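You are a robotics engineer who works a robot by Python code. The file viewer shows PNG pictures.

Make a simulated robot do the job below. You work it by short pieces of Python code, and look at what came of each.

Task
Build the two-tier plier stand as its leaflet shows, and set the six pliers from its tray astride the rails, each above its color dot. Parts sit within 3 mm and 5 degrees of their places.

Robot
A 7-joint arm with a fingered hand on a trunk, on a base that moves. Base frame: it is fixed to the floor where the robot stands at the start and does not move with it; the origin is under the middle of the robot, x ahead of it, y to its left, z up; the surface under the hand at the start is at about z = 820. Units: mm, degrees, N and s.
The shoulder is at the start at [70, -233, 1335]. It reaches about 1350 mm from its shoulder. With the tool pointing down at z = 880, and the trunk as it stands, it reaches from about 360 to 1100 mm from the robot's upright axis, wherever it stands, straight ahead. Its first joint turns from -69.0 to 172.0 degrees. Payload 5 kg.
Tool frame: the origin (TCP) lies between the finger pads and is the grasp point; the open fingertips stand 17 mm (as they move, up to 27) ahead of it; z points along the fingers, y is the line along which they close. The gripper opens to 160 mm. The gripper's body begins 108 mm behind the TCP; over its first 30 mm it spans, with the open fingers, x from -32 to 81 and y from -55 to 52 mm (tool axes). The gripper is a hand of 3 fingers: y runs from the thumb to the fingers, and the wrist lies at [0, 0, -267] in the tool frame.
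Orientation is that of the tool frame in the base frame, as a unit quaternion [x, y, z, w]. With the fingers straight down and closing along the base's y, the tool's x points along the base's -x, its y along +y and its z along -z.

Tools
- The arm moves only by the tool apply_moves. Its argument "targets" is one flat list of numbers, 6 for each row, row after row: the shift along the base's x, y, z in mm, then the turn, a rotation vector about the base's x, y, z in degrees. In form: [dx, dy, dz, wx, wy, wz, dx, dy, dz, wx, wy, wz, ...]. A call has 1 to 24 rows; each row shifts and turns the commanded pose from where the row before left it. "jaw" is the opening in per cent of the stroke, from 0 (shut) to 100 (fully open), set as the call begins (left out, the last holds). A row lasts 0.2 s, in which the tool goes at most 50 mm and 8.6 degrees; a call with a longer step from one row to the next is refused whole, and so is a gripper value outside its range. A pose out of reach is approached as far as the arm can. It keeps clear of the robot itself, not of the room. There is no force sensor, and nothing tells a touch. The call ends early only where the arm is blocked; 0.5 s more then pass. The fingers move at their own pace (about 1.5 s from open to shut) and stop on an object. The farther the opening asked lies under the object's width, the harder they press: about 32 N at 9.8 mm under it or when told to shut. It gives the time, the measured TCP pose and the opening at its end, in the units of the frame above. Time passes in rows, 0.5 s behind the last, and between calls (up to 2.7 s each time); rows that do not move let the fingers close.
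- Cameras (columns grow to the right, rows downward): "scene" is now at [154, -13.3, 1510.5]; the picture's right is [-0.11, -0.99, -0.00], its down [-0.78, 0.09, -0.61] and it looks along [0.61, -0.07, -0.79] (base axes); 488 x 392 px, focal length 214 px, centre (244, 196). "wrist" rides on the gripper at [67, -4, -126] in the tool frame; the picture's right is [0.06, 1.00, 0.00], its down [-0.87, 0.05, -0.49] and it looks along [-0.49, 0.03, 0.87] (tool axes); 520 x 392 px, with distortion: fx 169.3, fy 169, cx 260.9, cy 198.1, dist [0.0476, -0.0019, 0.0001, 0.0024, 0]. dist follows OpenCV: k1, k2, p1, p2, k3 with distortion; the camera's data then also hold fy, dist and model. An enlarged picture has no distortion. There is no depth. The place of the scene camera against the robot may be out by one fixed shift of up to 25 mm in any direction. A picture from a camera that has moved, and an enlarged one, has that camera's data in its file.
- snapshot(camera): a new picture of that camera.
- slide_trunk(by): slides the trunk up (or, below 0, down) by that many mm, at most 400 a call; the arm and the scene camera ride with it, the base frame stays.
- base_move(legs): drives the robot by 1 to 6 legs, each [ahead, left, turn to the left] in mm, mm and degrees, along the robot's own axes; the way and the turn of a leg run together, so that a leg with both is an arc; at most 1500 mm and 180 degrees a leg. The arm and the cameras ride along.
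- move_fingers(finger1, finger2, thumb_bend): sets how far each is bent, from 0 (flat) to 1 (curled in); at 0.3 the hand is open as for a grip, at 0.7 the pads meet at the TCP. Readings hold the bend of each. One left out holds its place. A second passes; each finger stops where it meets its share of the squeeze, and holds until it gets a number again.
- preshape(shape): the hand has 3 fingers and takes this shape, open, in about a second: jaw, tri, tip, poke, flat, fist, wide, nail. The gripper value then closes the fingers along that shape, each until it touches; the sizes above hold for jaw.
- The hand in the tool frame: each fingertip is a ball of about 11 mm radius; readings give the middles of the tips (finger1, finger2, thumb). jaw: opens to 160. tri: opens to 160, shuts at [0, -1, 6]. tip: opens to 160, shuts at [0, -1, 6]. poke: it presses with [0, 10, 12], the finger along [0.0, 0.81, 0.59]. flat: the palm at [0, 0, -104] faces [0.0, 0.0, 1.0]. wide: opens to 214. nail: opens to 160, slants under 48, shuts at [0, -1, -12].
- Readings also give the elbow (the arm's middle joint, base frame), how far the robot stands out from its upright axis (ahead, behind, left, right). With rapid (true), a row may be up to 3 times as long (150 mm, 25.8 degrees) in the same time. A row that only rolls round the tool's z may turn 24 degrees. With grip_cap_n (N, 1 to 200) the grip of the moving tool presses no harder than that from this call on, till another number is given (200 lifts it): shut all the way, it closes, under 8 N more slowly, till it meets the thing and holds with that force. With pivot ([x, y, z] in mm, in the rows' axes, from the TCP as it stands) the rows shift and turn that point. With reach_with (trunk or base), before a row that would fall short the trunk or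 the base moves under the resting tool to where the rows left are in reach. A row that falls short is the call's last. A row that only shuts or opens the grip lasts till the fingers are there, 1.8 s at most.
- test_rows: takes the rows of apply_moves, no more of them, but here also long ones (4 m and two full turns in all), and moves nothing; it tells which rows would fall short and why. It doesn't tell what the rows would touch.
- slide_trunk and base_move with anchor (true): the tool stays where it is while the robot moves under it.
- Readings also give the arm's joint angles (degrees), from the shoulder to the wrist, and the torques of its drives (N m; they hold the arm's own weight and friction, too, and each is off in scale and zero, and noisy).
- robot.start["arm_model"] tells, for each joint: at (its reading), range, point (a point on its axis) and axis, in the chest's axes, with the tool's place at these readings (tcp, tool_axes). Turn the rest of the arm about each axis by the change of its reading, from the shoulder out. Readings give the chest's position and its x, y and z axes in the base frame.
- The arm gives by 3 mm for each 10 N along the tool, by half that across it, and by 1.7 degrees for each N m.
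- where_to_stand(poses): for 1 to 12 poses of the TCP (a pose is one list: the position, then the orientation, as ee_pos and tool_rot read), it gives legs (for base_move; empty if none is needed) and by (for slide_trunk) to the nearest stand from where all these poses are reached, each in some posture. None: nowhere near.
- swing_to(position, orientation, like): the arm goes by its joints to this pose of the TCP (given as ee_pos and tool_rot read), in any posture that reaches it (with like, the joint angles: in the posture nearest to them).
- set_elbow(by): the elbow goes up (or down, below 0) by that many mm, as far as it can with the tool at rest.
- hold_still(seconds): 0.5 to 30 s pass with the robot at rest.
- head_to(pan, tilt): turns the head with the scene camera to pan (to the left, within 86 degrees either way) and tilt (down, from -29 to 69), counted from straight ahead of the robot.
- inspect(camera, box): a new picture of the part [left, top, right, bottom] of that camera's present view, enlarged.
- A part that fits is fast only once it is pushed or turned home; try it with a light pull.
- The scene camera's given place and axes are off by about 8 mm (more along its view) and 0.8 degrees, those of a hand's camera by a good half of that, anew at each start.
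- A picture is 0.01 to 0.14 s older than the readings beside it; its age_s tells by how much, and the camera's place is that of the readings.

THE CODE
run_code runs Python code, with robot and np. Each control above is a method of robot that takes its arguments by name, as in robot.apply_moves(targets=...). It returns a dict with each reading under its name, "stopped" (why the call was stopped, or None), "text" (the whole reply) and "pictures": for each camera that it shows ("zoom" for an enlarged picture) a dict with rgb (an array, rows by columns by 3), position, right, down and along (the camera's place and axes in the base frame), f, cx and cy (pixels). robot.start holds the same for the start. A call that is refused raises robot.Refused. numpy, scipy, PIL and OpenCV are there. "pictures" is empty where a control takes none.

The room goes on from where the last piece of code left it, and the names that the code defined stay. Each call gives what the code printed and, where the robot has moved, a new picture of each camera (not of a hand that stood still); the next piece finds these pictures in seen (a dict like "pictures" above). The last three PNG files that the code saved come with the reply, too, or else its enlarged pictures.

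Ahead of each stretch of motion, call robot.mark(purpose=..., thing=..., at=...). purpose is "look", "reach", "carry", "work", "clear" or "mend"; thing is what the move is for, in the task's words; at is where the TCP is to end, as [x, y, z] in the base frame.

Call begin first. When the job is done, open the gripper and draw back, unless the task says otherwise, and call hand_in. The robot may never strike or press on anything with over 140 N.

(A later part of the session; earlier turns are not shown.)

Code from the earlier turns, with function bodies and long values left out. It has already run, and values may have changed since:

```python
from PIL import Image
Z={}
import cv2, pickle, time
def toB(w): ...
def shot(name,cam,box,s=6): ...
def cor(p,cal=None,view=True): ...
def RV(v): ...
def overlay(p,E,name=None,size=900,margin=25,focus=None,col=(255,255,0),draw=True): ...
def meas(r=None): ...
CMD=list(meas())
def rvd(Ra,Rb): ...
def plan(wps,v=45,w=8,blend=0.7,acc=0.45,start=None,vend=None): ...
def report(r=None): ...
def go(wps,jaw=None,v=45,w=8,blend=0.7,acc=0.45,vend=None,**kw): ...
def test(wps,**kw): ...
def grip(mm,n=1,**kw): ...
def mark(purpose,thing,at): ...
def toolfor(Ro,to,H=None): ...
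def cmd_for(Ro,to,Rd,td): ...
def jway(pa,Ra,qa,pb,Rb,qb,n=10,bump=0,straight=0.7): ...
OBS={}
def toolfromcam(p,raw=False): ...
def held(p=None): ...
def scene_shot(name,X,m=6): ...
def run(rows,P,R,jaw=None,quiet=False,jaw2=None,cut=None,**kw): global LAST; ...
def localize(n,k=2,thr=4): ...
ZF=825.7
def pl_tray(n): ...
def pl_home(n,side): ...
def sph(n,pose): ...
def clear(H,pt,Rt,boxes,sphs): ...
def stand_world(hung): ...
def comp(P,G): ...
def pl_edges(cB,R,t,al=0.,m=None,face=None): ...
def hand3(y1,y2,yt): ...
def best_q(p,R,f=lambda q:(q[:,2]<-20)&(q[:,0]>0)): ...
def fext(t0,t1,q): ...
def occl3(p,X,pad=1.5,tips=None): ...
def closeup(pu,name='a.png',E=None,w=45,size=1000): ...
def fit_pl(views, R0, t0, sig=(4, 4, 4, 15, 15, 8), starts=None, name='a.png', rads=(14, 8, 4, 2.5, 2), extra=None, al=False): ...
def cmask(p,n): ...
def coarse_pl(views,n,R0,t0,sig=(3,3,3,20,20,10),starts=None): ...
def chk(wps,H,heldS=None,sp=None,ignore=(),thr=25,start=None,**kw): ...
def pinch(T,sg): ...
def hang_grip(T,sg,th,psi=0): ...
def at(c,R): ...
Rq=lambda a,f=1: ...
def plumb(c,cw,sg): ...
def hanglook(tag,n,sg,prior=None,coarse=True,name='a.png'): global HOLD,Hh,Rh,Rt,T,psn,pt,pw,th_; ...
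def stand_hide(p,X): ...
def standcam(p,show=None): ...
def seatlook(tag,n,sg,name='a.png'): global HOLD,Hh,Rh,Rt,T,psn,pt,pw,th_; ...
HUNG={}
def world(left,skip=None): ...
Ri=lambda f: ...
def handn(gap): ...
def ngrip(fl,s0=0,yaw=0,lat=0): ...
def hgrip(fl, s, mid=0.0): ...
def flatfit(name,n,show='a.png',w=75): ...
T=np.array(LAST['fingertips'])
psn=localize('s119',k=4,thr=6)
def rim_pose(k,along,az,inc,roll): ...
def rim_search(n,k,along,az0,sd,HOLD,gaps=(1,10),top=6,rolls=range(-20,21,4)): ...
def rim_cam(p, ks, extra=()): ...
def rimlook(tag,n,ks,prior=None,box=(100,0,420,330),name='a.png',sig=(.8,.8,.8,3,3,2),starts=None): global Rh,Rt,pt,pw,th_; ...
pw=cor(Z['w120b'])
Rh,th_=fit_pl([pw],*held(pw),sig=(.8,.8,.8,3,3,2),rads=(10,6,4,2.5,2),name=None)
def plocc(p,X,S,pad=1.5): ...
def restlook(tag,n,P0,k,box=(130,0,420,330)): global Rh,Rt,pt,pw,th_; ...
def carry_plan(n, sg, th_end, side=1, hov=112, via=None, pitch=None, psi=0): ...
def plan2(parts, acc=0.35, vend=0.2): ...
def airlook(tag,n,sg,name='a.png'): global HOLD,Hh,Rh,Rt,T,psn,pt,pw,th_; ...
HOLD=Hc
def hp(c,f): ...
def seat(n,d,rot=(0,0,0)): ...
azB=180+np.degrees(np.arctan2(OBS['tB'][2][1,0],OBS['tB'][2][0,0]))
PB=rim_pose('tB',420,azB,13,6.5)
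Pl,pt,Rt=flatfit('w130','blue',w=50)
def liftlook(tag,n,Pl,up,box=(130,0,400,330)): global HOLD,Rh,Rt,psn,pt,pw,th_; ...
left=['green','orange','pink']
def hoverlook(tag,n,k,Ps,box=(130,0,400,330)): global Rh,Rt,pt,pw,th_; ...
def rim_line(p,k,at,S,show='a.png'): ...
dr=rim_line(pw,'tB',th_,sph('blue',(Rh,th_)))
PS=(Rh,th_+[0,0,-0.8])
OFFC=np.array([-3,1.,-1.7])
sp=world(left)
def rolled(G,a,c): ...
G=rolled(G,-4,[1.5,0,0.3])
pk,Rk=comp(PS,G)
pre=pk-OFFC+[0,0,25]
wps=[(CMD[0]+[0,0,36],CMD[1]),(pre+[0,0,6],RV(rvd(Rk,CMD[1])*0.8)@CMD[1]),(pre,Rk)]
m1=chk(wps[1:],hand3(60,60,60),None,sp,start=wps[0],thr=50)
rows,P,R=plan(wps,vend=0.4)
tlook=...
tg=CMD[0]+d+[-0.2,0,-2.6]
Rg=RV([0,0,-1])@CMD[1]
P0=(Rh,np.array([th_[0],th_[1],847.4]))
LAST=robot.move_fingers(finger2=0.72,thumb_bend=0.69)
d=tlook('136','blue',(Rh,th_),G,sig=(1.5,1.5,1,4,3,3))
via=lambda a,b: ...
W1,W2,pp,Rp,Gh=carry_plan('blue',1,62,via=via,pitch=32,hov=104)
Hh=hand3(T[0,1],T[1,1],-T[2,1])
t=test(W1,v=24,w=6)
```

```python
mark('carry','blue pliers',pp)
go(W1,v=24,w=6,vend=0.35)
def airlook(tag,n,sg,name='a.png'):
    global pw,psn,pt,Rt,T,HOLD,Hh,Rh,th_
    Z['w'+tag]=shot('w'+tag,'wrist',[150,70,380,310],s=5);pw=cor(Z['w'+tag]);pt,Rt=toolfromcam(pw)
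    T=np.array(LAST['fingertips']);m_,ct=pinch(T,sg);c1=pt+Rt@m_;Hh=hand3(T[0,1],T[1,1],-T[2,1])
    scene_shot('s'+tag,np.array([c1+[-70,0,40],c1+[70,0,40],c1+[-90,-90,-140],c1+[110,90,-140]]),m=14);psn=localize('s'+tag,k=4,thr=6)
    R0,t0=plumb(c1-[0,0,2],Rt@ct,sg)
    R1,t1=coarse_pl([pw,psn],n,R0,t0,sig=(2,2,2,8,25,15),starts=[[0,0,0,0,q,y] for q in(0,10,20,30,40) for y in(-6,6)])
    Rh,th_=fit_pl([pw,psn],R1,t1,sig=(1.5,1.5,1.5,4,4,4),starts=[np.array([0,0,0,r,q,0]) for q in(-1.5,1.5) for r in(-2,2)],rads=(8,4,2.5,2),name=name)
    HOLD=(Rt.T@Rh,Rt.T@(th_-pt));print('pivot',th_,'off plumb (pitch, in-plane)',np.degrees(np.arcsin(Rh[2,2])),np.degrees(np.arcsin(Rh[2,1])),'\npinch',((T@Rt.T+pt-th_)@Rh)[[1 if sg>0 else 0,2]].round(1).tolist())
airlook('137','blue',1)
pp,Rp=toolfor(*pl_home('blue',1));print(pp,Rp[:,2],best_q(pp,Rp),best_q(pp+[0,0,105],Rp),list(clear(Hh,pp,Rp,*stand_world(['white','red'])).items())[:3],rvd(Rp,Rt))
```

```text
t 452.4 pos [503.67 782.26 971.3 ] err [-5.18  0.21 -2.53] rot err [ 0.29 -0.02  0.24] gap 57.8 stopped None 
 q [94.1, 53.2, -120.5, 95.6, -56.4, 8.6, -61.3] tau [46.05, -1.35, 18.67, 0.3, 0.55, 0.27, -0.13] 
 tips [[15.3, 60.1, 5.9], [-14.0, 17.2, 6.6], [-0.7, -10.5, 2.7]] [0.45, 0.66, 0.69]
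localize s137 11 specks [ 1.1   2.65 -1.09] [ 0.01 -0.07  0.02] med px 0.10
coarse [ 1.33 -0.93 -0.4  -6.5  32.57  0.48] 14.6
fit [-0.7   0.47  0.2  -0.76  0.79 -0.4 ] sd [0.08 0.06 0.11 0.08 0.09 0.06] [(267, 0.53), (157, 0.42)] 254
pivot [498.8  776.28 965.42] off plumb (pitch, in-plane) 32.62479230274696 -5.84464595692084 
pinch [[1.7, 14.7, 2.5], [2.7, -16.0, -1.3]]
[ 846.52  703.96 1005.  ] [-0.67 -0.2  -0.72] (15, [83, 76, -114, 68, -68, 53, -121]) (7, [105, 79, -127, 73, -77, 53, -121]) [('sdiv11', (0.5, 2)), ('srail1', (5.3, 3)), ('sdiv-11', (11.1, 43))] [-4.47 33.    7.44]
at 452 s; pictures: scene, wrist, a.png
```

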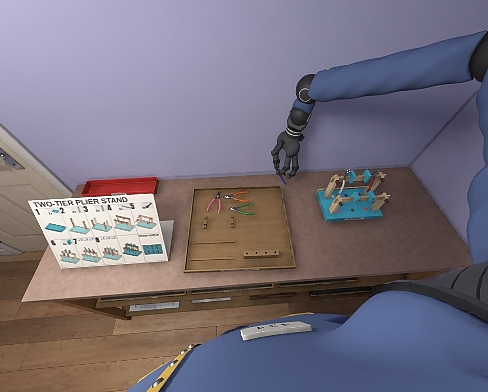

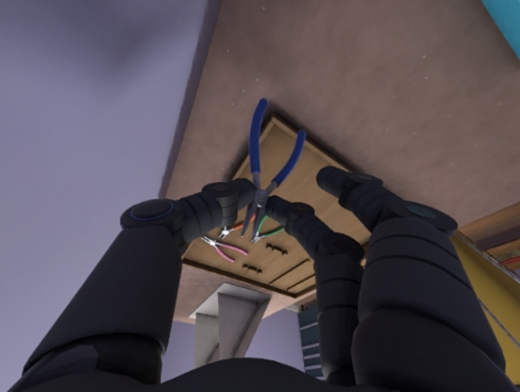

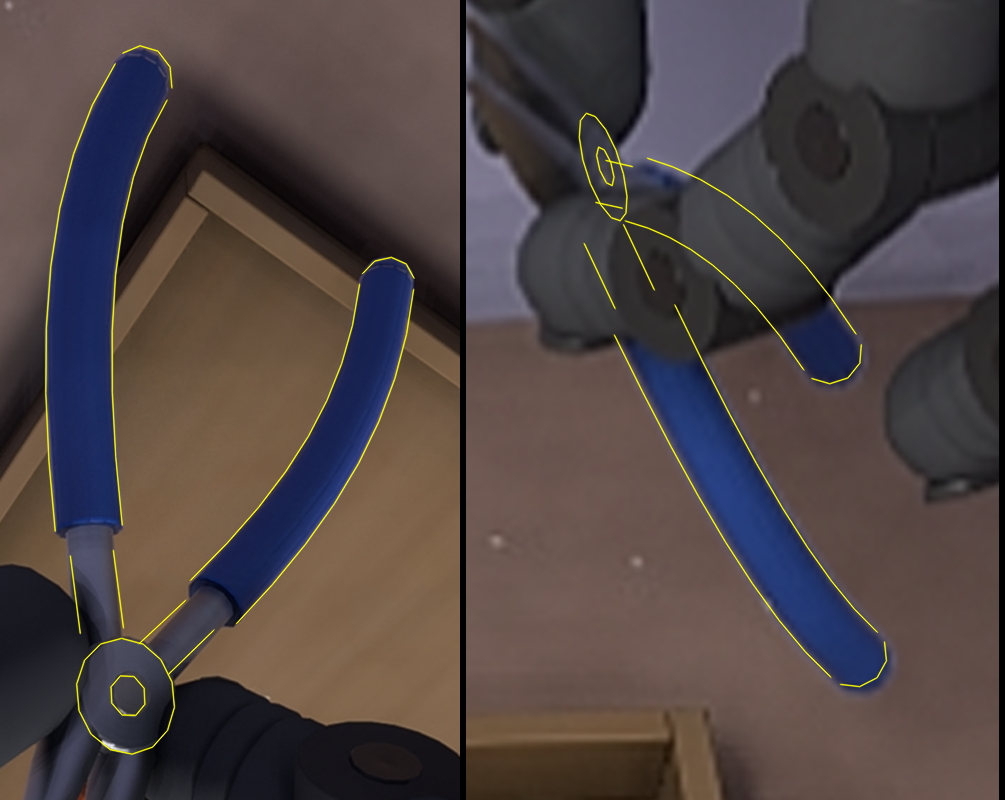

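```python
go([(CMD[0]+[14,-10,24],CMD[1])],v=14,grip_cap_n=7)
airlook('138','blue',1)
pp,Rp=toolfor(*pl_home('blue',1));print(pp,Rp[:,2],best_q(pp,Rp),best_q(pp+[0,0,105],Rp),list(clear(Hh,pp,Rp,*stand_world(['white','red'])).items())[:3],rvd(Rp,Rt))
```

```text
t 453.7 pos [519.16 772.7  994.3 ] err [-3.7   0.65 -3.53] rot err [ 0.22 -0.09  0.36] gap 61.4 stopped None 
 q [96.6, 55.4, -121.1, 98.2, -57.9, 8.9, -61.3] tau [43.11, -3.2, 16.37, 0.69, 0.47, 0.33, -0.19] 
 tips [[15.3, 60.1, 5.9], [-14.9, 13.7, 5.2], [-0.6, -14.8, 5.3]] [0.45, 0.68, 0.69]
localize s138 11 specks [ 0.96  2.62 -1.13] [ 0.02 -0.07  0.  ] med px 0.10
coarse [-0.34 -0.2  -3.95 -1.44 -2.35  4.  ] 32.5
fit [-0.7   0.33  0.99 -0.41  0.87 -0.43] sd [0.08 0.08 0.1  0.08 0.06 0.06] [(263, 0.5), (245, 0.38)] 326
pivot [510.85 770.95 986.08] off plumb (pitch, in-plane) -1.4321160233648558 0.37575892396022953 
pinch [[6.0, 16.1, 1.4], [4.0, -15.7, 0.4]]
[ 849.18  699.18 1012.31] [-0.15 -0.07 -0.99] (13, [90, 82, -110, 93, -70, 9, -94]) (4, [116, 84, -125, 96, -80, 11, -92]) [('srail1', (8.0, 3)), ('sdiv11', (10.5, 2)), ('sdiv-11', (16.1, 3))] [ 0.39 -1.43  0.52]
at 454 s; pictures: scene, wrist, a.png
```

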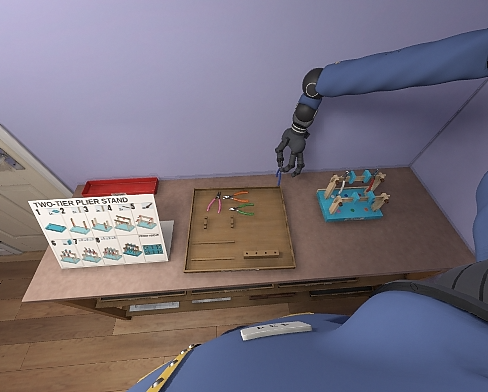

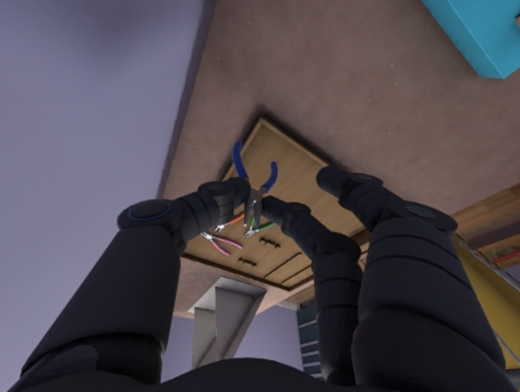

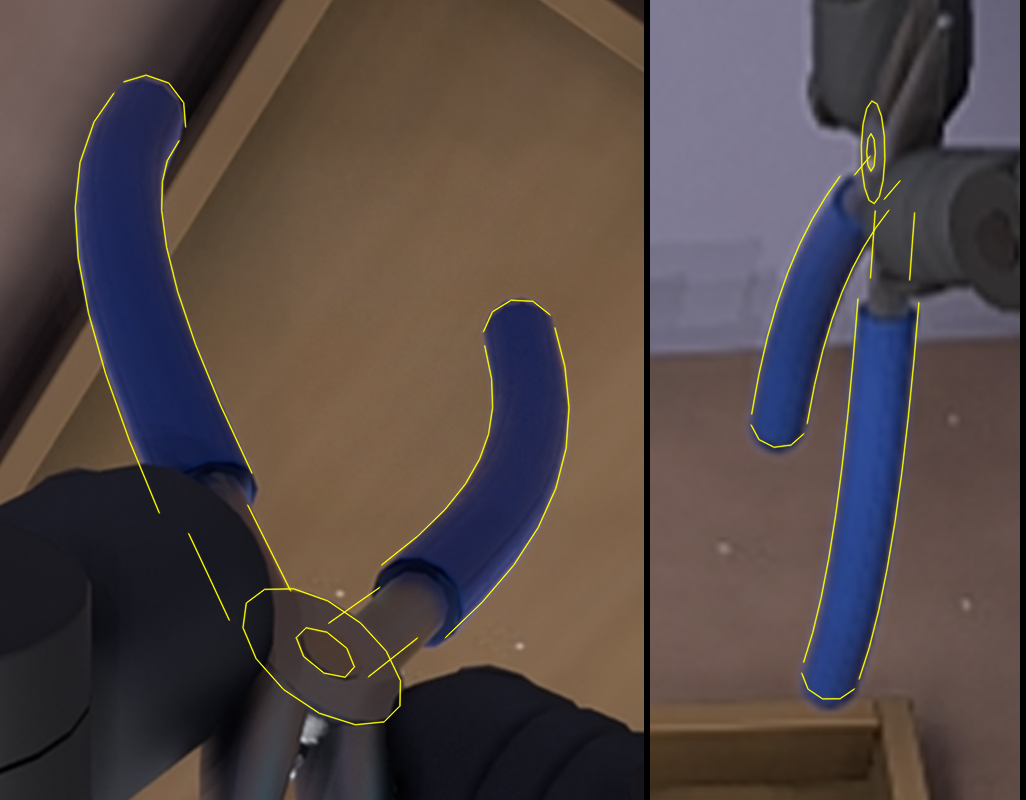

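```python
Roff=Rt@CMD[1].T;Rc_=Roff.T@Rp;hs=sph('blue',HOLD);offs=np.array([-3.3,0.5,-2.8]);OFFC=offs
td=pl_home('blue',1)[1];b=td+[0,0,103];rv=rvd(Rc_,CMD[1])
wps=[hp(th_+[60,-45,65],.3),hp([700,655,b[2]+4],.7),hp([b[0]-45,632,b[2]+4],1),hp(b+[-1,-44,3],1),hp(b,1)]
m=chk(wps,Hh,hs,world(left),v=33,w=7,thr=35);t=test(wps,v=33,w=7)
if m>12 and 'every row' in t['text']:
    mark('carry','blue pliers',pp);go(wps,v=33,w=7,acc=0.35,vend=0.25,grip_cap_n=14);hanglook('139','blue',1)
```

```text
16 rows; nearest (mm,row,part): {'sdiv-11': (9.9, 12.75, 99), 'h_white': (20.4, 11.25, 99), 'srail1': (21.3, 14.5, 99), 'sdiv11': (23.8, 15.25, 99), 'post-11': (24.7, 10, 99), 'spin2': (26.2, 10, 99)}
16 rows: every row is in reach
fingertips at the last pose, as now bent (base frame): [[1026.0, -408.0, 1107.0], [1022.0, -353.0, 1113.0], [1050.0, -335.0, 1111.0]]
at 454 s; pictures: scene, wrist
```

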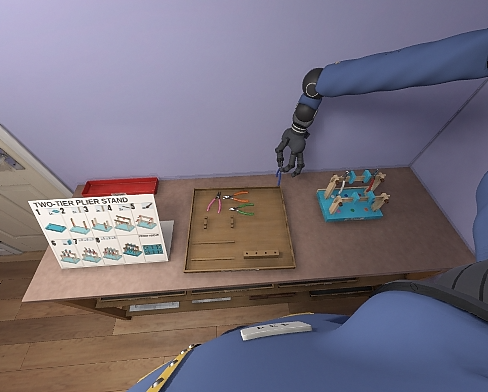

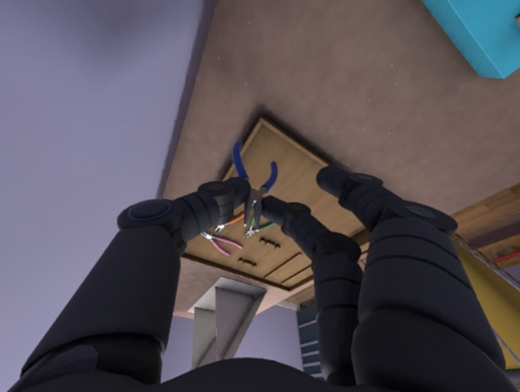

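```python
wps=[hp(th_+[65,-6,72],.3),hp([700,762,b[2]+12],.7),hp([b[0]-38,758,b[2]+14],1),hp(b+[0,38,12],1),hp(b,1)]
m=chk(wps,Hh,hs,world(left),v=33,w=7,thr=45);t=test(wps,v=33,w=7)
if m>12 and 'every row' in t['text']:
    mark('carry','blue pliers',pp);go(wps,v=33,w=7,acc=0.35,vend=0.25,grip_cap_n=14);hanglook('139','blue',1)
```

```text
15 rows; nearest (mm,row,part): {'sdiv-11': (17.4, 12, 99), 'sdiv11': (24.5, 15, 99), 'srail1': (26.3, 13.75, 99), 'h_white': (26.4, 10.75, 99), 'spin2': (36.6, 9.25, 99), 'post-11': (39.7, 9.5, 99)}
15 rows: every row is in reach
fingertips at the last pose, as now bent (base frame): [[1026.0, -408.0, 1107.0], [1022.0, -353.0, 1113.0], [1049.0, -335.0, 1112.0]]
t 457.8 pos [ 848.82  700.19 1115.3 ] err [-3.7   1.53 -2.78] rot err [0.   0.21 0.36] gap 59.3 stopped None 
 q [113.0, 83.8, -121.9, 97.0, -80.1, 10.7, -91.2] tau [25.67, -18.86, 18.57, -1.25, 0.02, 0.45, 0.08] 
 tips [[15.3, 60.1, 5.9], [-15.8, 15.3, 7.9], [-0.3, -12.9, 5.2]] [0.45, 0.67, 0.69]
localize s139 9 specks [1.03 2.78 0.02] [ 0.01 -0.02  0.01] med px 0.11
coarse [ 0.03 -2.68 -3.24 -1.71  1.22  3.68] 11.5
fit [ 0.73 -0.13  1.61  1.51 -0.81 -0.41] sd [0.08 0.08 0.1  0.1  0.08 0.08] [(245, 0.45), (287, 0.55)] 281
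off [-3.93  2.49 -2.29] pivot [ 840.63  694.92 1105.34] to home [  -0.11    0.84 -101.91] [-3.    0.13  0.42] 
pinch [[5.9, 15.0, 0.3], [4.7, -17.3, 0.8]]
at 458 s; pictures: scene, wrist, a.png
```

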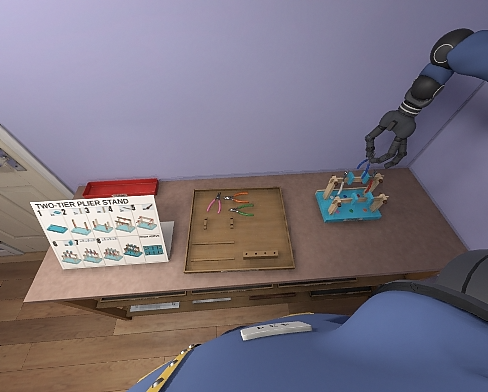

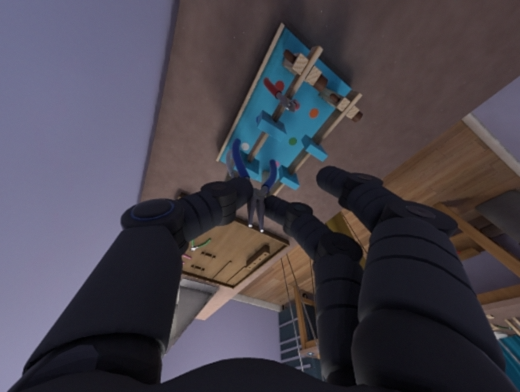

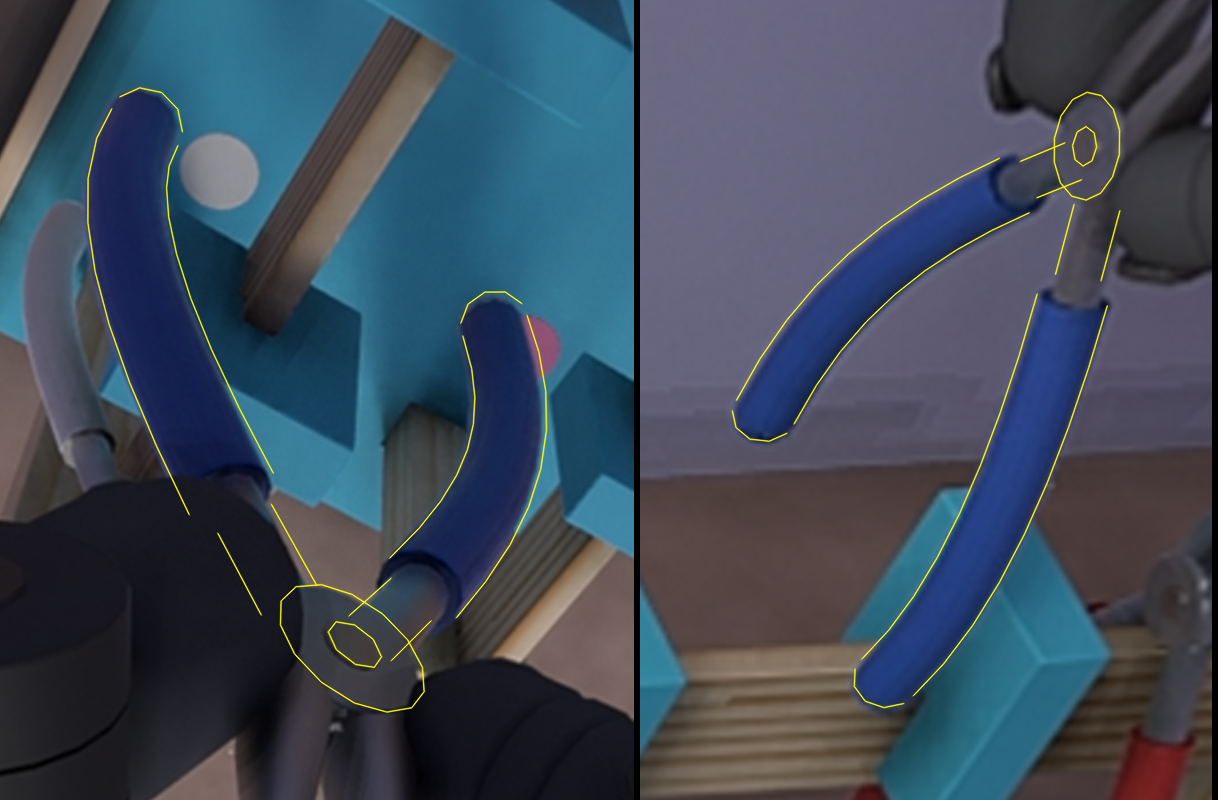

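```python
CUR='blue';Rd,td=pl_home('blue',1);tg,Rg=cmd_for(Rh,th_+[0.2,0.3,0],Rd,td+[0,0,7.5])
OFFC=pt-CMD[0];wps=[(tg+[0,0,62],Rg),(tg,Rg)]
m=chk(wps,Hh,None,world(left),v=22)
if m>3: go(wps,v=22,w=4,vend=0.25);seatlook('140','blue',1)
```

```text
6 rows; nearest (mm,row,part): {'sdiv11': (14.0, 6, 1), 'srail1': (14.8, 6, 42), 'sdiv-11': (17.8, 6, 3)}
t 459.7 pos [ 849.25  700.87 1021.4 ] err [-2.97  0.92 -2.04] rot err [0.19 0.27 0.36] gap 59.3 stopped None 
 q [106.5, 79.5, -128.0, 92.6, -70.0, 12.9, -91.9] tau [26.87, -13.74, 17.42, 0.72, 0.02, 0.2, -0.06] 
 tips [[15.3, 60.1, 5.9], [-15.8, 15.3, 7.9], [-0.3, -12.9, 5.2]] [0.45, 0.67, 0.69]
standcam wrist (np.float64(459.64984008738537), array([-1.23,  1.11, -0.4 , -0.23, -0.2 ,  0.  ]), 920, np.float64(0.47537099043591363))
localize s140 8 specks [ 1.18  3.05 -0.08] [ 0.01 -0.02  0.01] med px 0.12
standcam scene (np.float64(1675.3083212748643), array([ 0.38, -0.59, -0.2 , -0.  ,  0.02,  0.02]), 2160, np.float64(0.23931332348468637))
fit [-0.67  0.21  0.34 -1.62 -0.09  0.05] sd [0.1  0.11 0.14 0.14 0.09 0.09] [(197, 0.53), (168, 0.4)] 217
off [-2.29  1.4  -1.22] pivot [ 841.27  694.8  1012.46] to home [-0.75  0.96 -9.03] [-0.48 -0.37  1.61] 
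pinch [[5.6, 15.1, 1.4], [4.3, -17.1, 1.0]]
at 460 s; pictures: scene, wrist, a.png
```

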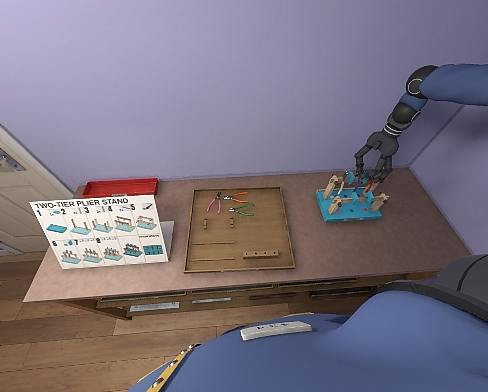

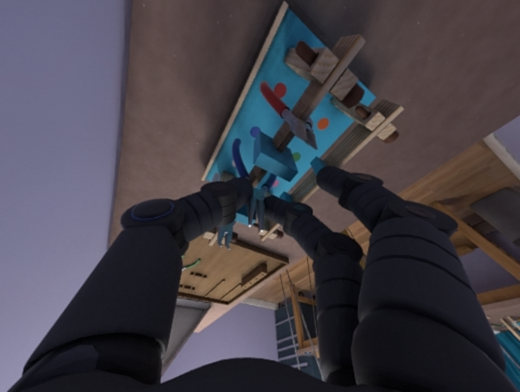

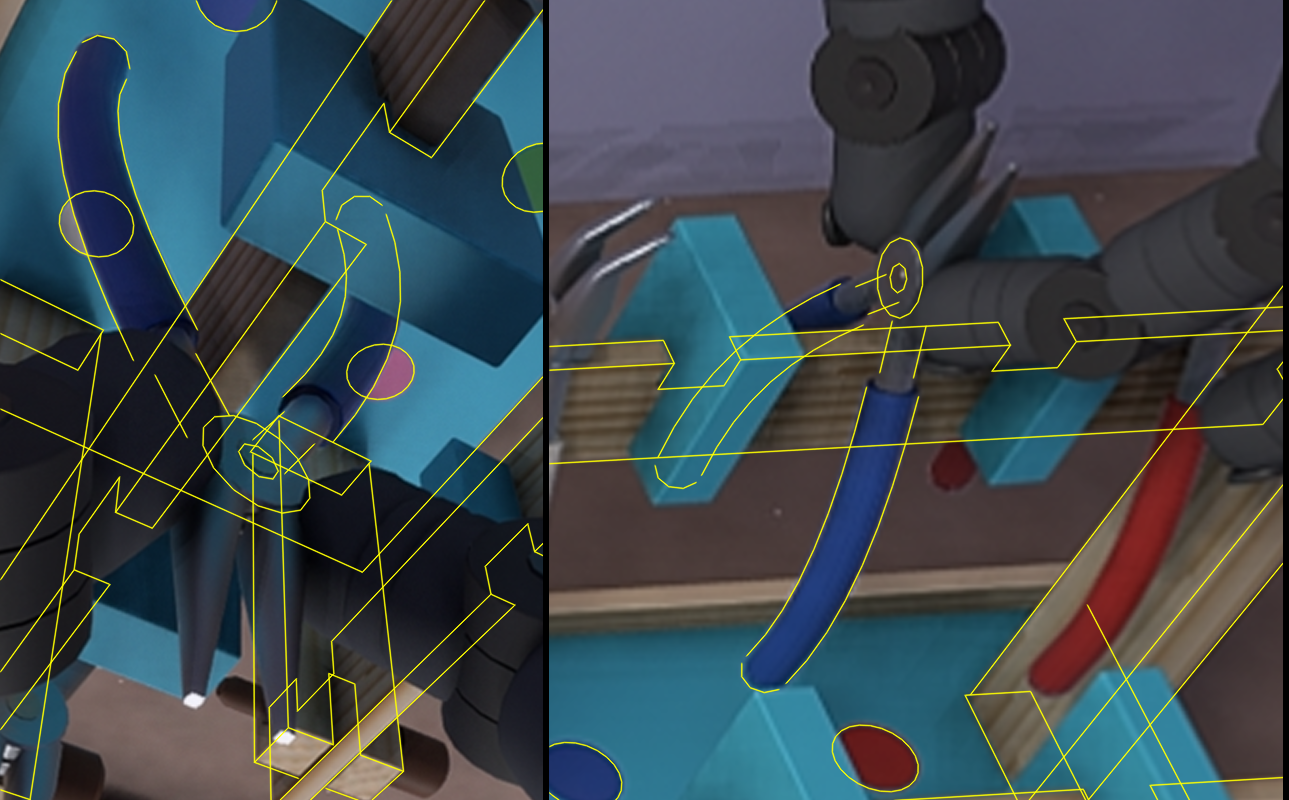

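```python
seat('blue',np.array([-0.7,0.8,-9.2]),(-0.3,-0.3,1.2))
mark('clear','blue pliers',CMD[0]+[5,0,60])
LAST=robot.move_fingers(finger2=0.635,thumb_bend=0.645);report()
HUNG['blue']=pl_home('blue',1);CUR=None
seatlook('141','blue',1)
```

```text
t 460.8 pos [ 845.45  702.53 1014.2 ] err [-5.89  1.5  -0.07] rot err [0.01 0.43 0.49] gap 59.3 stopped None 
 q [105.4, 78.5, -128.2, 91.8, -69.4, 13.3, -92.9] tau [26.95, -13.28, 17.69, 0.53, -0.01, 0.67, 0.02] 
 tips [[15.3, 60.1, 5.9], [-15.8, 15.3, 7.9], [-0.3, -12.9, 5.2]] [0.45, 0.67, 0.69]
dF [ 0.79  0.63 -0.94]
t 461.8 pos [ 847.68  701.37 1013.4 ] err [-3.67  0.34 -0.87] rot err [-0.08  0.51  0.38] gap 70.2 stopped None 
 q [105.3, 78.5, -128.2, 91.7, -69.4, 13.3, -93.0] tau [26.87, -12.72, 18.41, -0.8, -0.09, 0.24, -0.11] 
 tips [[15.3, 60.1, 5.9], [-15.2, 23.7, 6.7], [0.1, -24.6, 4.9]] [0.45, 0.63, 0.64]
standcam wrist (np.float64(513.9701798389153), array([-1.06,  0.56, -0.77, -0.41,  0.03, -0.05]), 1087, np.float64(0.540752492726834))
localize s141 7 specks [ 1.1   2.81 -0.17] [ 0.02 -0.03  0.  ] med px 0.13
standcam scene (np.float64(1662.497547651914), array([ 0.3 , -0.74, -0.66,  0.02,  0.02,  0.01]), 2118, np.float64(0.23226499452487798))
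fit [-1.48  0.39 -1.08  0.29  0.13 -1.21] sd [0.1  0.11 0.14 0.15 0.09 0.08] [(189, 0.45), (175, 0.44)] 226
off [-3.3   1.36 -1.05] pivot [ 839.05  696.15 1002.34] to home [ 1.48 -0.39  1.08] [ 1.21  0.15 -0.29] 
pinch [[7.6, 22.8, 6.7], [5.9, -26.8, -3.6]]
at 462 s; pictures: scene, wrist, a.png
```

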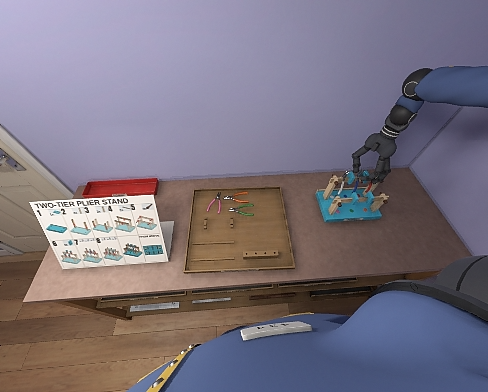

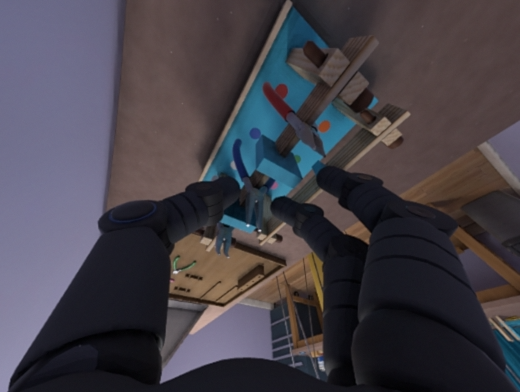

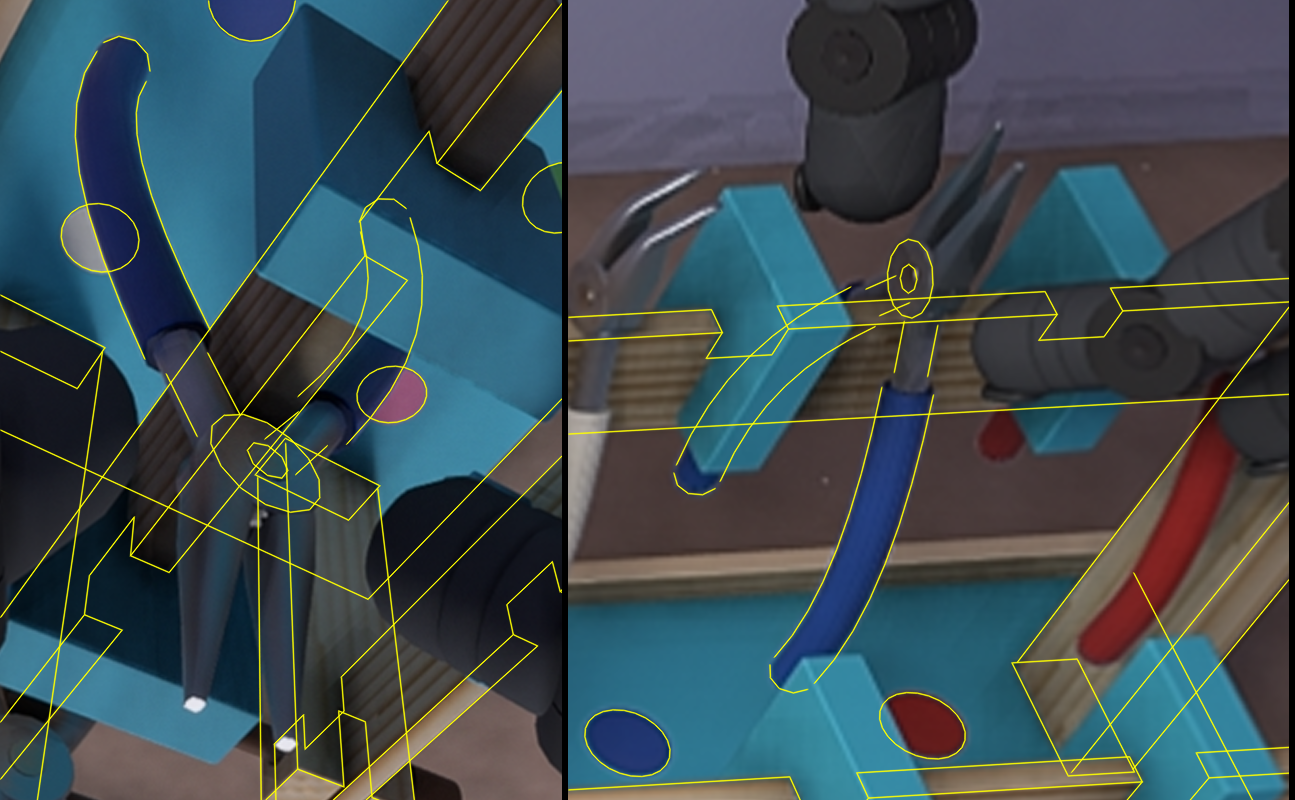

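```python
HUNG['blue']=(Rh,th_);Hh=hand3(60,23.7,24.6);OFFC=np.array([-3.3,1.,-2.]);OFFN=np.array([-4,2,-1.6])
def approach(n,Gn,gap,qb,up=66,dx=4,go_=True,H0=None):
    pk,Rk=comp(pl_tray(n),Gn);pre=pk-OFFN+[0,0,17];p1=CMD[0]+[dx,0,up]
    w=jway(p1,CMD[1],LAST['joint angles'],pre+[10,0,60],Rk,qb,n=10,bump=40);wps=[(p1,CMD[1])]+w+[(pre,Rk)]
    m1=chk(wps[:1],H0 if H0 is not None else Hh,None,world(left));m2=chk(wps[1:-1],np.r_[Hh,handn(gap)],None,world(left),start=wps[0],thr=40,w=8.4);t=test(wps,w=8.4)
    rows,P,R=plan(wps,w=8.4,vend=0.35)
    if go_ and m1>3 and m2>12 and 'every row' in t['text']:
        mark('reach',n+' pliers',pk);run(rows,P,R,jaw2=gap/1.6,cut=max(2,len(rows)-24),grip_cap_n=14);return True
Gn=hgrip(-1,68,mid=0.5)
if approach('green',Gn,13,[76,39,-116,102,-58,-17,-4]):
    Z['w142']=shot('w142','wrist',[130,100,400,392],s=4);Pl,pt,Rt=flatfit('w142','green',w=70);pk,Rk=comp(Pl,Gn);d=pk-pt;print('to go',d,rvd(Rk,Rt))
    T=np.array(LAST['fingertips']);print((T@Rk.T+pk-Pl[1])@Pl[0])
```

```text
3 rows; nearest (mm,row,part): {'h_blue': (6.9, 0.25, 2), 'sdiv11': (11.3, 0.25, 2), 'sdiv-11': (13.4, 0.25, 3), 'srail1': (18.4, 0.25, 3)}
14 rows; nearest (mm,row,part): {'h_blue': (27.5, 0.75, 42), 'h_white': (32.3, 2.25, 42)}
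17 rows: every row is in reach
fingertips at the last pose, as now bent (base frame): [[675.0, -10.0, 836.0], [696.0, 31.0, 835.0], [746.0, 36.0, 837.0]]
t 466.2 pos [360.41 628.87 843.4 ] err [-4.42  1.46 -0.3 ] rot err [-0.06 -0.15  0.3 ] gap 12.2 stopped None 
 q [79.7, 38.2, -118.0, 105.3, -58.6, -16.7, -1.3] tau [47.42, 2.25, 15.36, 5.53, 0.34, 0.03, 0.0] 
 tips [[14.5, 17.4, -11.6], [-15.3, 17.0, -12.1], [0.0, -19.7, -12.8]] [0.72, 0.72, 0.58]
fit [-0.61 -0.56  0.19  0.2   0.11  0.09] sd [0.11 0.06 0.12 0.2  0.1  0.05] [(227, 0.56)] 115
tool [360.8  629.06 844.18] off [-4.03  1.65  0.48] [-0.07 -0.08  0.31] plier [294.16 659.86 830.25] 176.3388427278748
to go [ -0.53  -0.13 -18.66] [-0.14 -0.02 -0.22]
[[-80.6   45.42   6.64]
 [-50.99  41.97   7.14]
 [-69.96   7.03   7.84]]
at 466 s; pictures: scene, wrist, a.png
```

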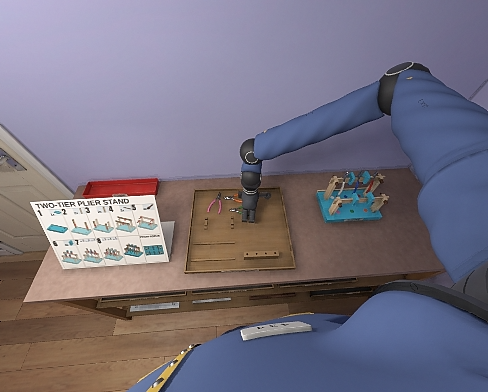

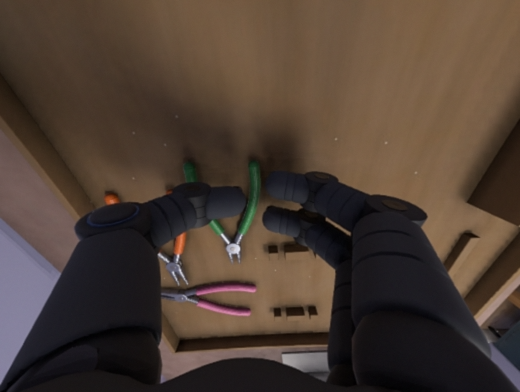

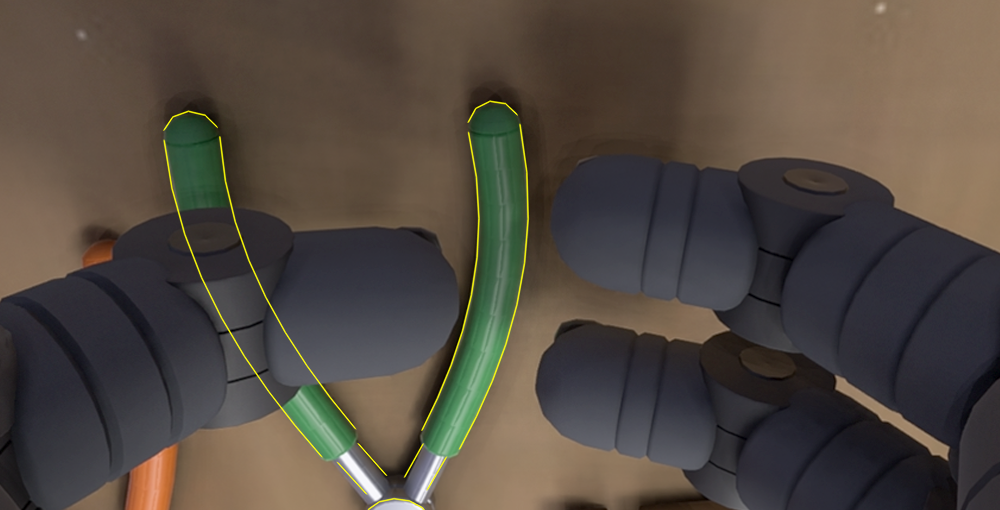

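```python
def nailpick(n,tag,d,Rg=None,cap=14,to=None,box=(130,100,400,392)):
    global Pl,pt,Rt
    Rg=CMD[1] if Rg is None else Rg;tg=CMD[0]+d;t0=LAST['joint torques']
    go([(tg+[0,0,11],Rg),(tg,Rg)],v=7.5,vend=0.3);F=fext(t0,LAST['joint torques'],LAST['joint angles']);print('dF',F)
    Z['w'+tag]=shot('w'+tag,'wrist',list(box),s=4);Pl,pt,Rt=flatfit('w'+tag,n,show='b.png',w=70);rel=pt[2]-Pl[1][2];print('tcp under plane',rel)
    if -7.5<rel<-4.4 and F[2]<13:
        grip(0,n=2,grip_cap_n=cap)
        if LAST['finger_gap']<6:
            mark('carry',n+' pliers',to);go([(CMD[0]+[0,0,29],CMD[1])],v=8);liftlook(tag+'l',n,Pl,26,box=box);return True
nailpick('green','143',d+[0.3,-1.2,-1.4],to=PB[1])
```

```text
t 467.3 pos [359.55 625.4  825.4 ] err [-5.06 -0.68  1.76] rot err [0.  0.  0.3] gap 13.0 stopped None 
 q [79.0, 37.7, -119.0, 104.3, -56.9, -17.1, -1.8] tau [43.16, 4.86, 12.81, 6.27, 0.22, -0.13, -0.15] 
 tips [[14.5, 17.4, -11.6], [-15.3, 17.0, -12.1], [-0.3, -18.0, -13.1]] [0.72, 0.72, 0.58]
dF [-0.67  0.37  5.78]
fit [ 0.51 -0.7  -1.77  0.39  0.    0.12] sd [0.07 0.04 0.08 0.16 0.08 0.04] [(224, 0.45)] 128
tool [361.31 626.66 823.43] off [-3.29  0.58 -0.21] [-0.04  0.13  0.38] plier [295.28 659.73 828.29] 176.36960639957783
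tcp under plane -4.851664776066173
t 468.2 pos [359.77 625.38 824.9 ] err [-4.84 -0.7   1.26] rot err [0.  0.  0.3] gap 4.1 stopped None 
 q [79.0, 37.7, -119.0, 104.2, -56.9, -17.0, -1.9] tau [45.19, 3.26, 14.47, 4.71, 0.01, -0.11, -0.21] 
 tips [[14.8, 11.6, -12.0], [-15.5, 10.3, -11.8], [-0.4, -13.8, -14.3]] [0.74, 0.74, 0.6]
t 470.3 pos [361.24 626.23 851.3 ] err [-3.36  0.15 -1.34] rot err [-0.15  0.06  0.3 ] gap 0.8 stopped None 
 q [80.7, 38.5, -118.1, 106.5, -59.1, -16.4, -0.4] tau [47.29, 3.36, 15.34, 4.99, 0.16, -0.13, -0.18] 
 tips [[15.4, 10.4, -11.2], [-15.5, 10.3, -11.8], [0.0, -12.8, -13.5]] [0.74, 0.74, 0.85]
localize s143l 8 specks [ 0.43  2.42 -0.74] [-0.01 -0.09 -0.01] med px 0.12
coarse [-1.41 -2.91 -5.5  11.28  1.21  0.56] 40.1
fit [ 0.97  0.55  0.08 -7.51  2.63 -1.93 -0.94] sd [0.14 0.07 0.14 0.43 0.27 0.12 0.1 ] [(124, 0.53), (76, 0.87)] 84
in hand [-70.06 -19.5    1.37] turned [ 3.73  3.98 -1.03] lowest 18.883596369003612
at 470 s; pictures: scene, wrist, b.png, a.png
```

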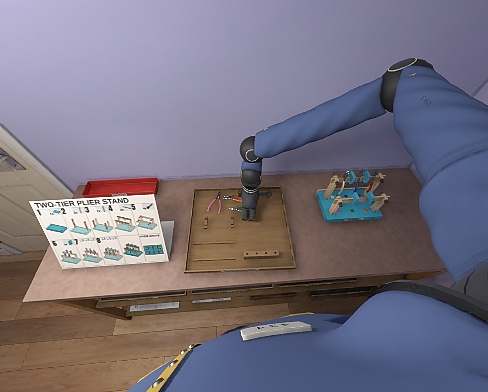

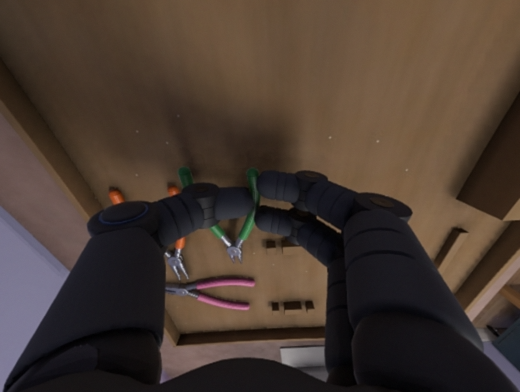

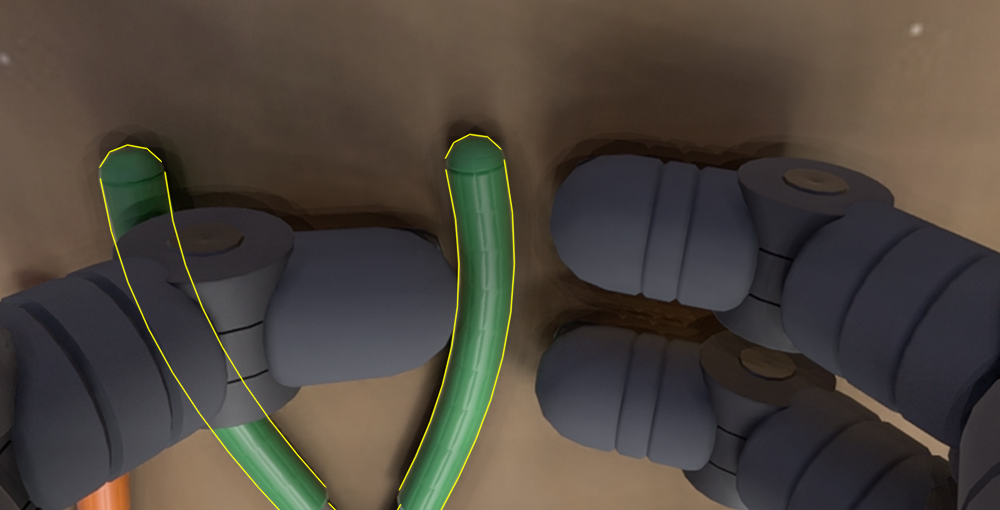

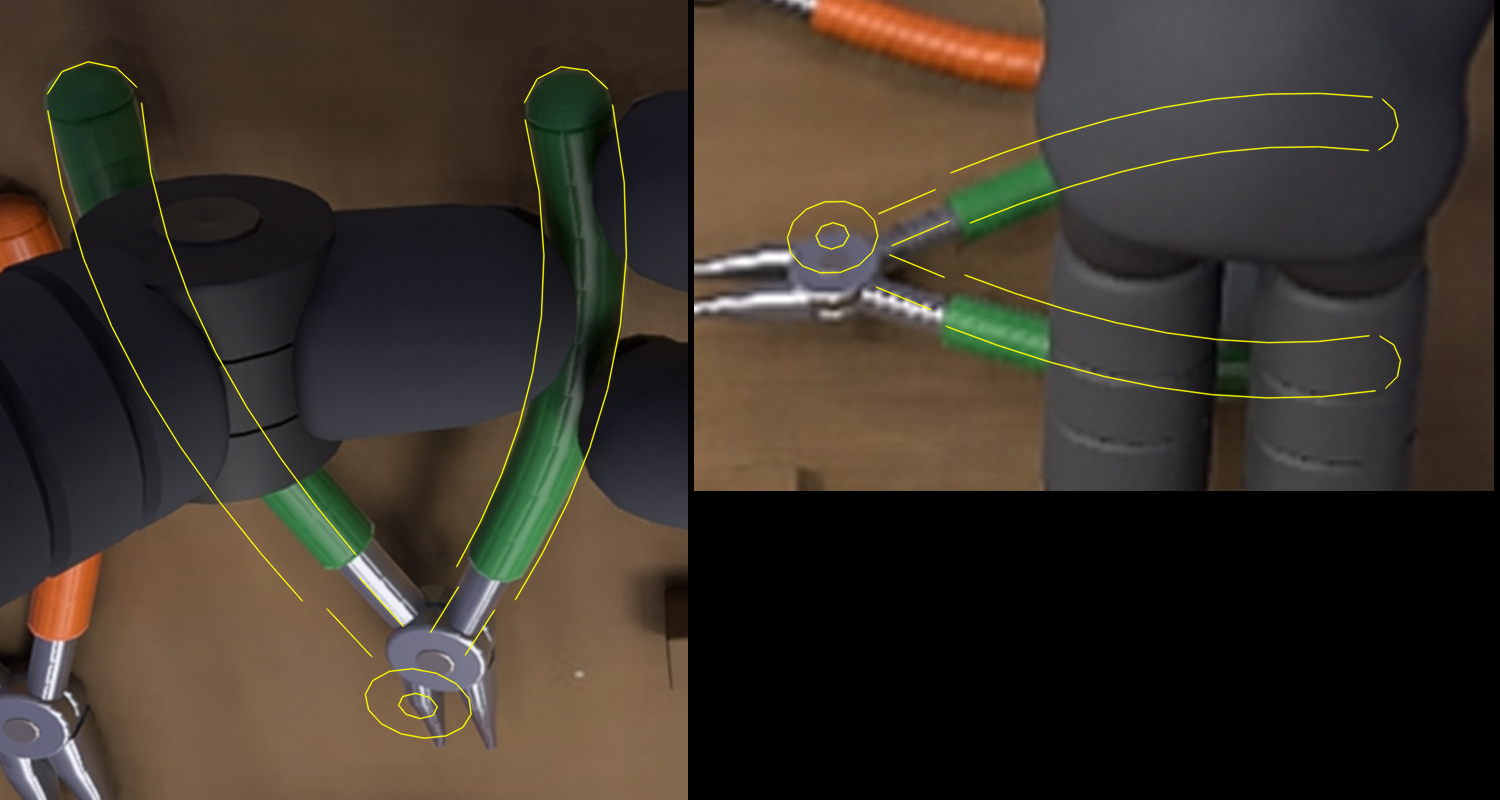

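```python
def gripfit(views,n,P0,gp,name='a.png',rolls=(0,6,12),pitches=(2,6,10,14)):
    st=[]
    for r in rolls:
        for q in pitches:
            A=RV([r,q,0]);st.append(np.r_[P0[0]@(gp-A@gp),r,q,0])
    return fit_pl(views,*P0,sig=(3,3,15,12,12,4),starts=st,rads=(14,8,4,2.5,2),name=name)
gp=np.array([-68,26.8,0]);Rh,th_=gripfit([pw,psn],'green',(Pl[0],Pl[1]+[0,-0.5,27.5]),gp)
HOLD=(Rt.T@Rh,Rt.T@(th_-pt));S=sph('green',(Rh,th_));print('in hand',HOLD[1],'turned',Pl[0].T@rvd(Rh,Pl[0]),'lowest',(S[:,2]-S[:,3]).min()-ZF)
for o in rim_search('green','tB',420,azB,1,HOLD,top=10): print([float(v) for v in o])
```

```text
fit [ -0.33  -3.57 -14.87   8.25   7.63   0.58] sd [0.1  0.05 0.11 0.2  0.09 0.05] [(174, 0.52), (105, 1.0)] 123
in hand [-69.7  -17.82   9.31] turned [8.25 7.63 0.58] lowest 10.258151797282267
[3.4, 9.4, 12.0, 8.0, 0.0, 1.1, 0.6]
[4.9, 10.9, 10.0, 7.0, 0.0, 1.3, 1.2]
[4.9, 10.9, 12.0, 7.0, 0.0, 2.2, 0.7]
[6.7, 9.1, 12.0, 7.0, 4.0, 1.2, 0.8]
[4.5, 14.1, 6.0, 6.0, -4.0, 1.5, 2.0]
[6.3, 12.3, 6.0, 6.0, 0.0, 1.0, 1.9]
[4.5, 14.1, 8.0, 6.0, -4.0, 1.6, 1.7]
[6.3, 12.3, 8.0, 6.0, 0.0, 2.0, 1.6]
[8.1, 10.5, 8.0, 6.0, 4.0, 1.3, 1.6]
[9.9, 8.6, 10.0, 6.0, 8.0, 1.1, 1.3]
at 470 s; pictures: a.png
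```

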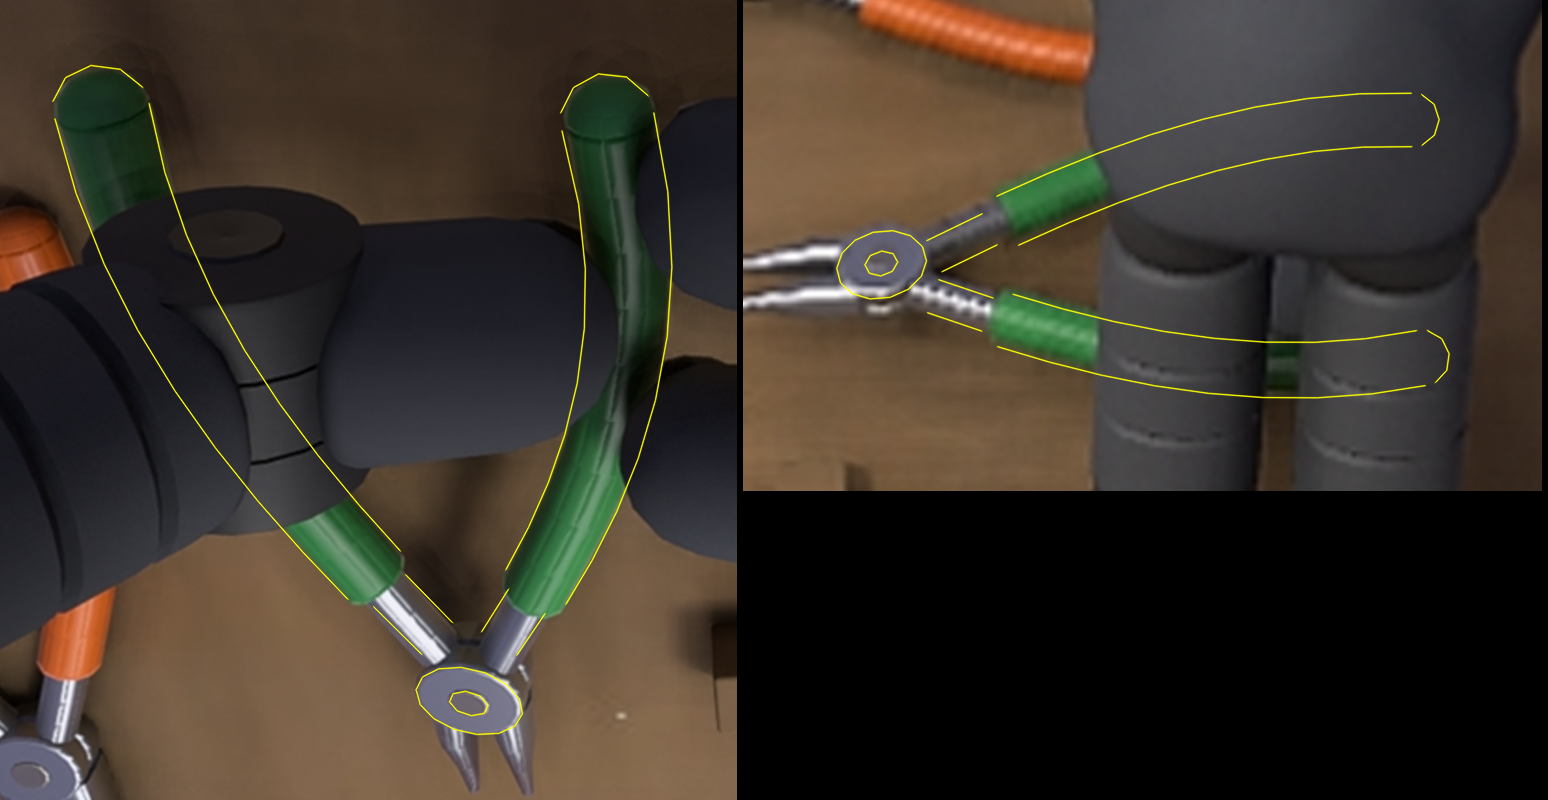

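```python
def to_rim(n,tag,Ps,k='tB',box=(130,100,400,392)):
    global OFFC,d,dr
    ps_,Rs_=toolfor(*Ps);Roff=Rt@CMD[1].T;Rc_=Roff.T@Rs_;hs=sph(n,HOLD);OFFC=np.array([-3.2,1.,-1.5]);rv=rvd(Rc_,CMD[1]);dv=ps_-OFFC-CMD[0];dv[2]=0
    wps=[(CMD[0]+dv*0.12+[0,0,16],RV(rv*.35)@CMD[1]),(ps_-OFFC-dv*.08+[0,0,34],RV(rv*.95)@CMD[1]),(ps_-OFFC+[0,0,20],Rc_),(ps_-OFFC+[0,0,7],Rc_)]
    m=chk(wps,handn(1),hs,world(left,n),v=28,w=5.5);t=test(wps,v=28,w=5.5)
    if m>4 and 'every row' in t['text']:
        mark('carry',n+' pliers',ps_);go(wps,v=28,w=5.5,vend=0.3);d,dr=hoverlook(tag,n,k,Ps,box=box)
def hoverlook(tag,n,k,Ps,box):
    global pw,pt,Rt,Rh,th_
    Z['w'+tag]=shot('w'+tag,'wrist',list(box),s=4);pw=cor(Z['w'+tag]);pt,Rt=toolfromcam(pw)
    Rh,th_=gripfit([pw],n,held(pw),gp,name='b.png',rolls=(0,3),pitches=(-1.5,0,1.5,3))
    dr=rim_line(pw,k,th_,sph(n,(Rh,th_)));d=Ps[1]+dr-th_;print('off',pt-CMD[0],'to go',d,rvd(Ps[0],Rh));return d,dr
Ps=rim_pose('tB',420,azB-8,6,0);to_rim('green','144',Ps)
```

```text
9 rows; nearest (mm,row,part): {'tB': (6.3, 9, 99), 'trayfloor': (13.0, 9, 1), 'bench': (18.6, 9, 1), 'tR': (20.2, 9, 99), 'orange': (20.7, 0.25, 99)}
9 rows: every row is in reach
fingertips at the last pose, as now bent (base frame): [[880.0, -27.0, 848.0], [871.0, 0.0, 856.0], [898.0, -8.0, 856.0]]
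t 472.8 pos [477.27 746.99 841.4 ] err [-2.82  0.85 -2.49] rot err [-0.03 -0.13  0.31] gap 0.7 stopped None 
 q [78.5, 54.7, -117.7, 100.9, -38.0, -15.8, -20.2] tau [41.77, 5.06, 16.48, 4.8, 1.2, -0.48, 0.1] 
 tips [[15.4, 10.4, -11.2], [-15.5, 10.3, -11.8], [0.0, -12.8, -13.5]] [0.74, 0.74, 0.85]
fit [-0.97  0.2  -0.87 -0.34 -0.33  0.2 ] sd [0.11 0.07 0.08 0.18 0.1  0.06] [(176, 0.63)] 83
rim 0.25 [ 0.24 -0.29] 178
off [-2.35  1.5  -1.34] to go [ 0.15 -0.41 -6.35] [-0.52 -0.26 -0.2 ]
at 473 s; pictures: scene, wrist, b.png, a.png
```

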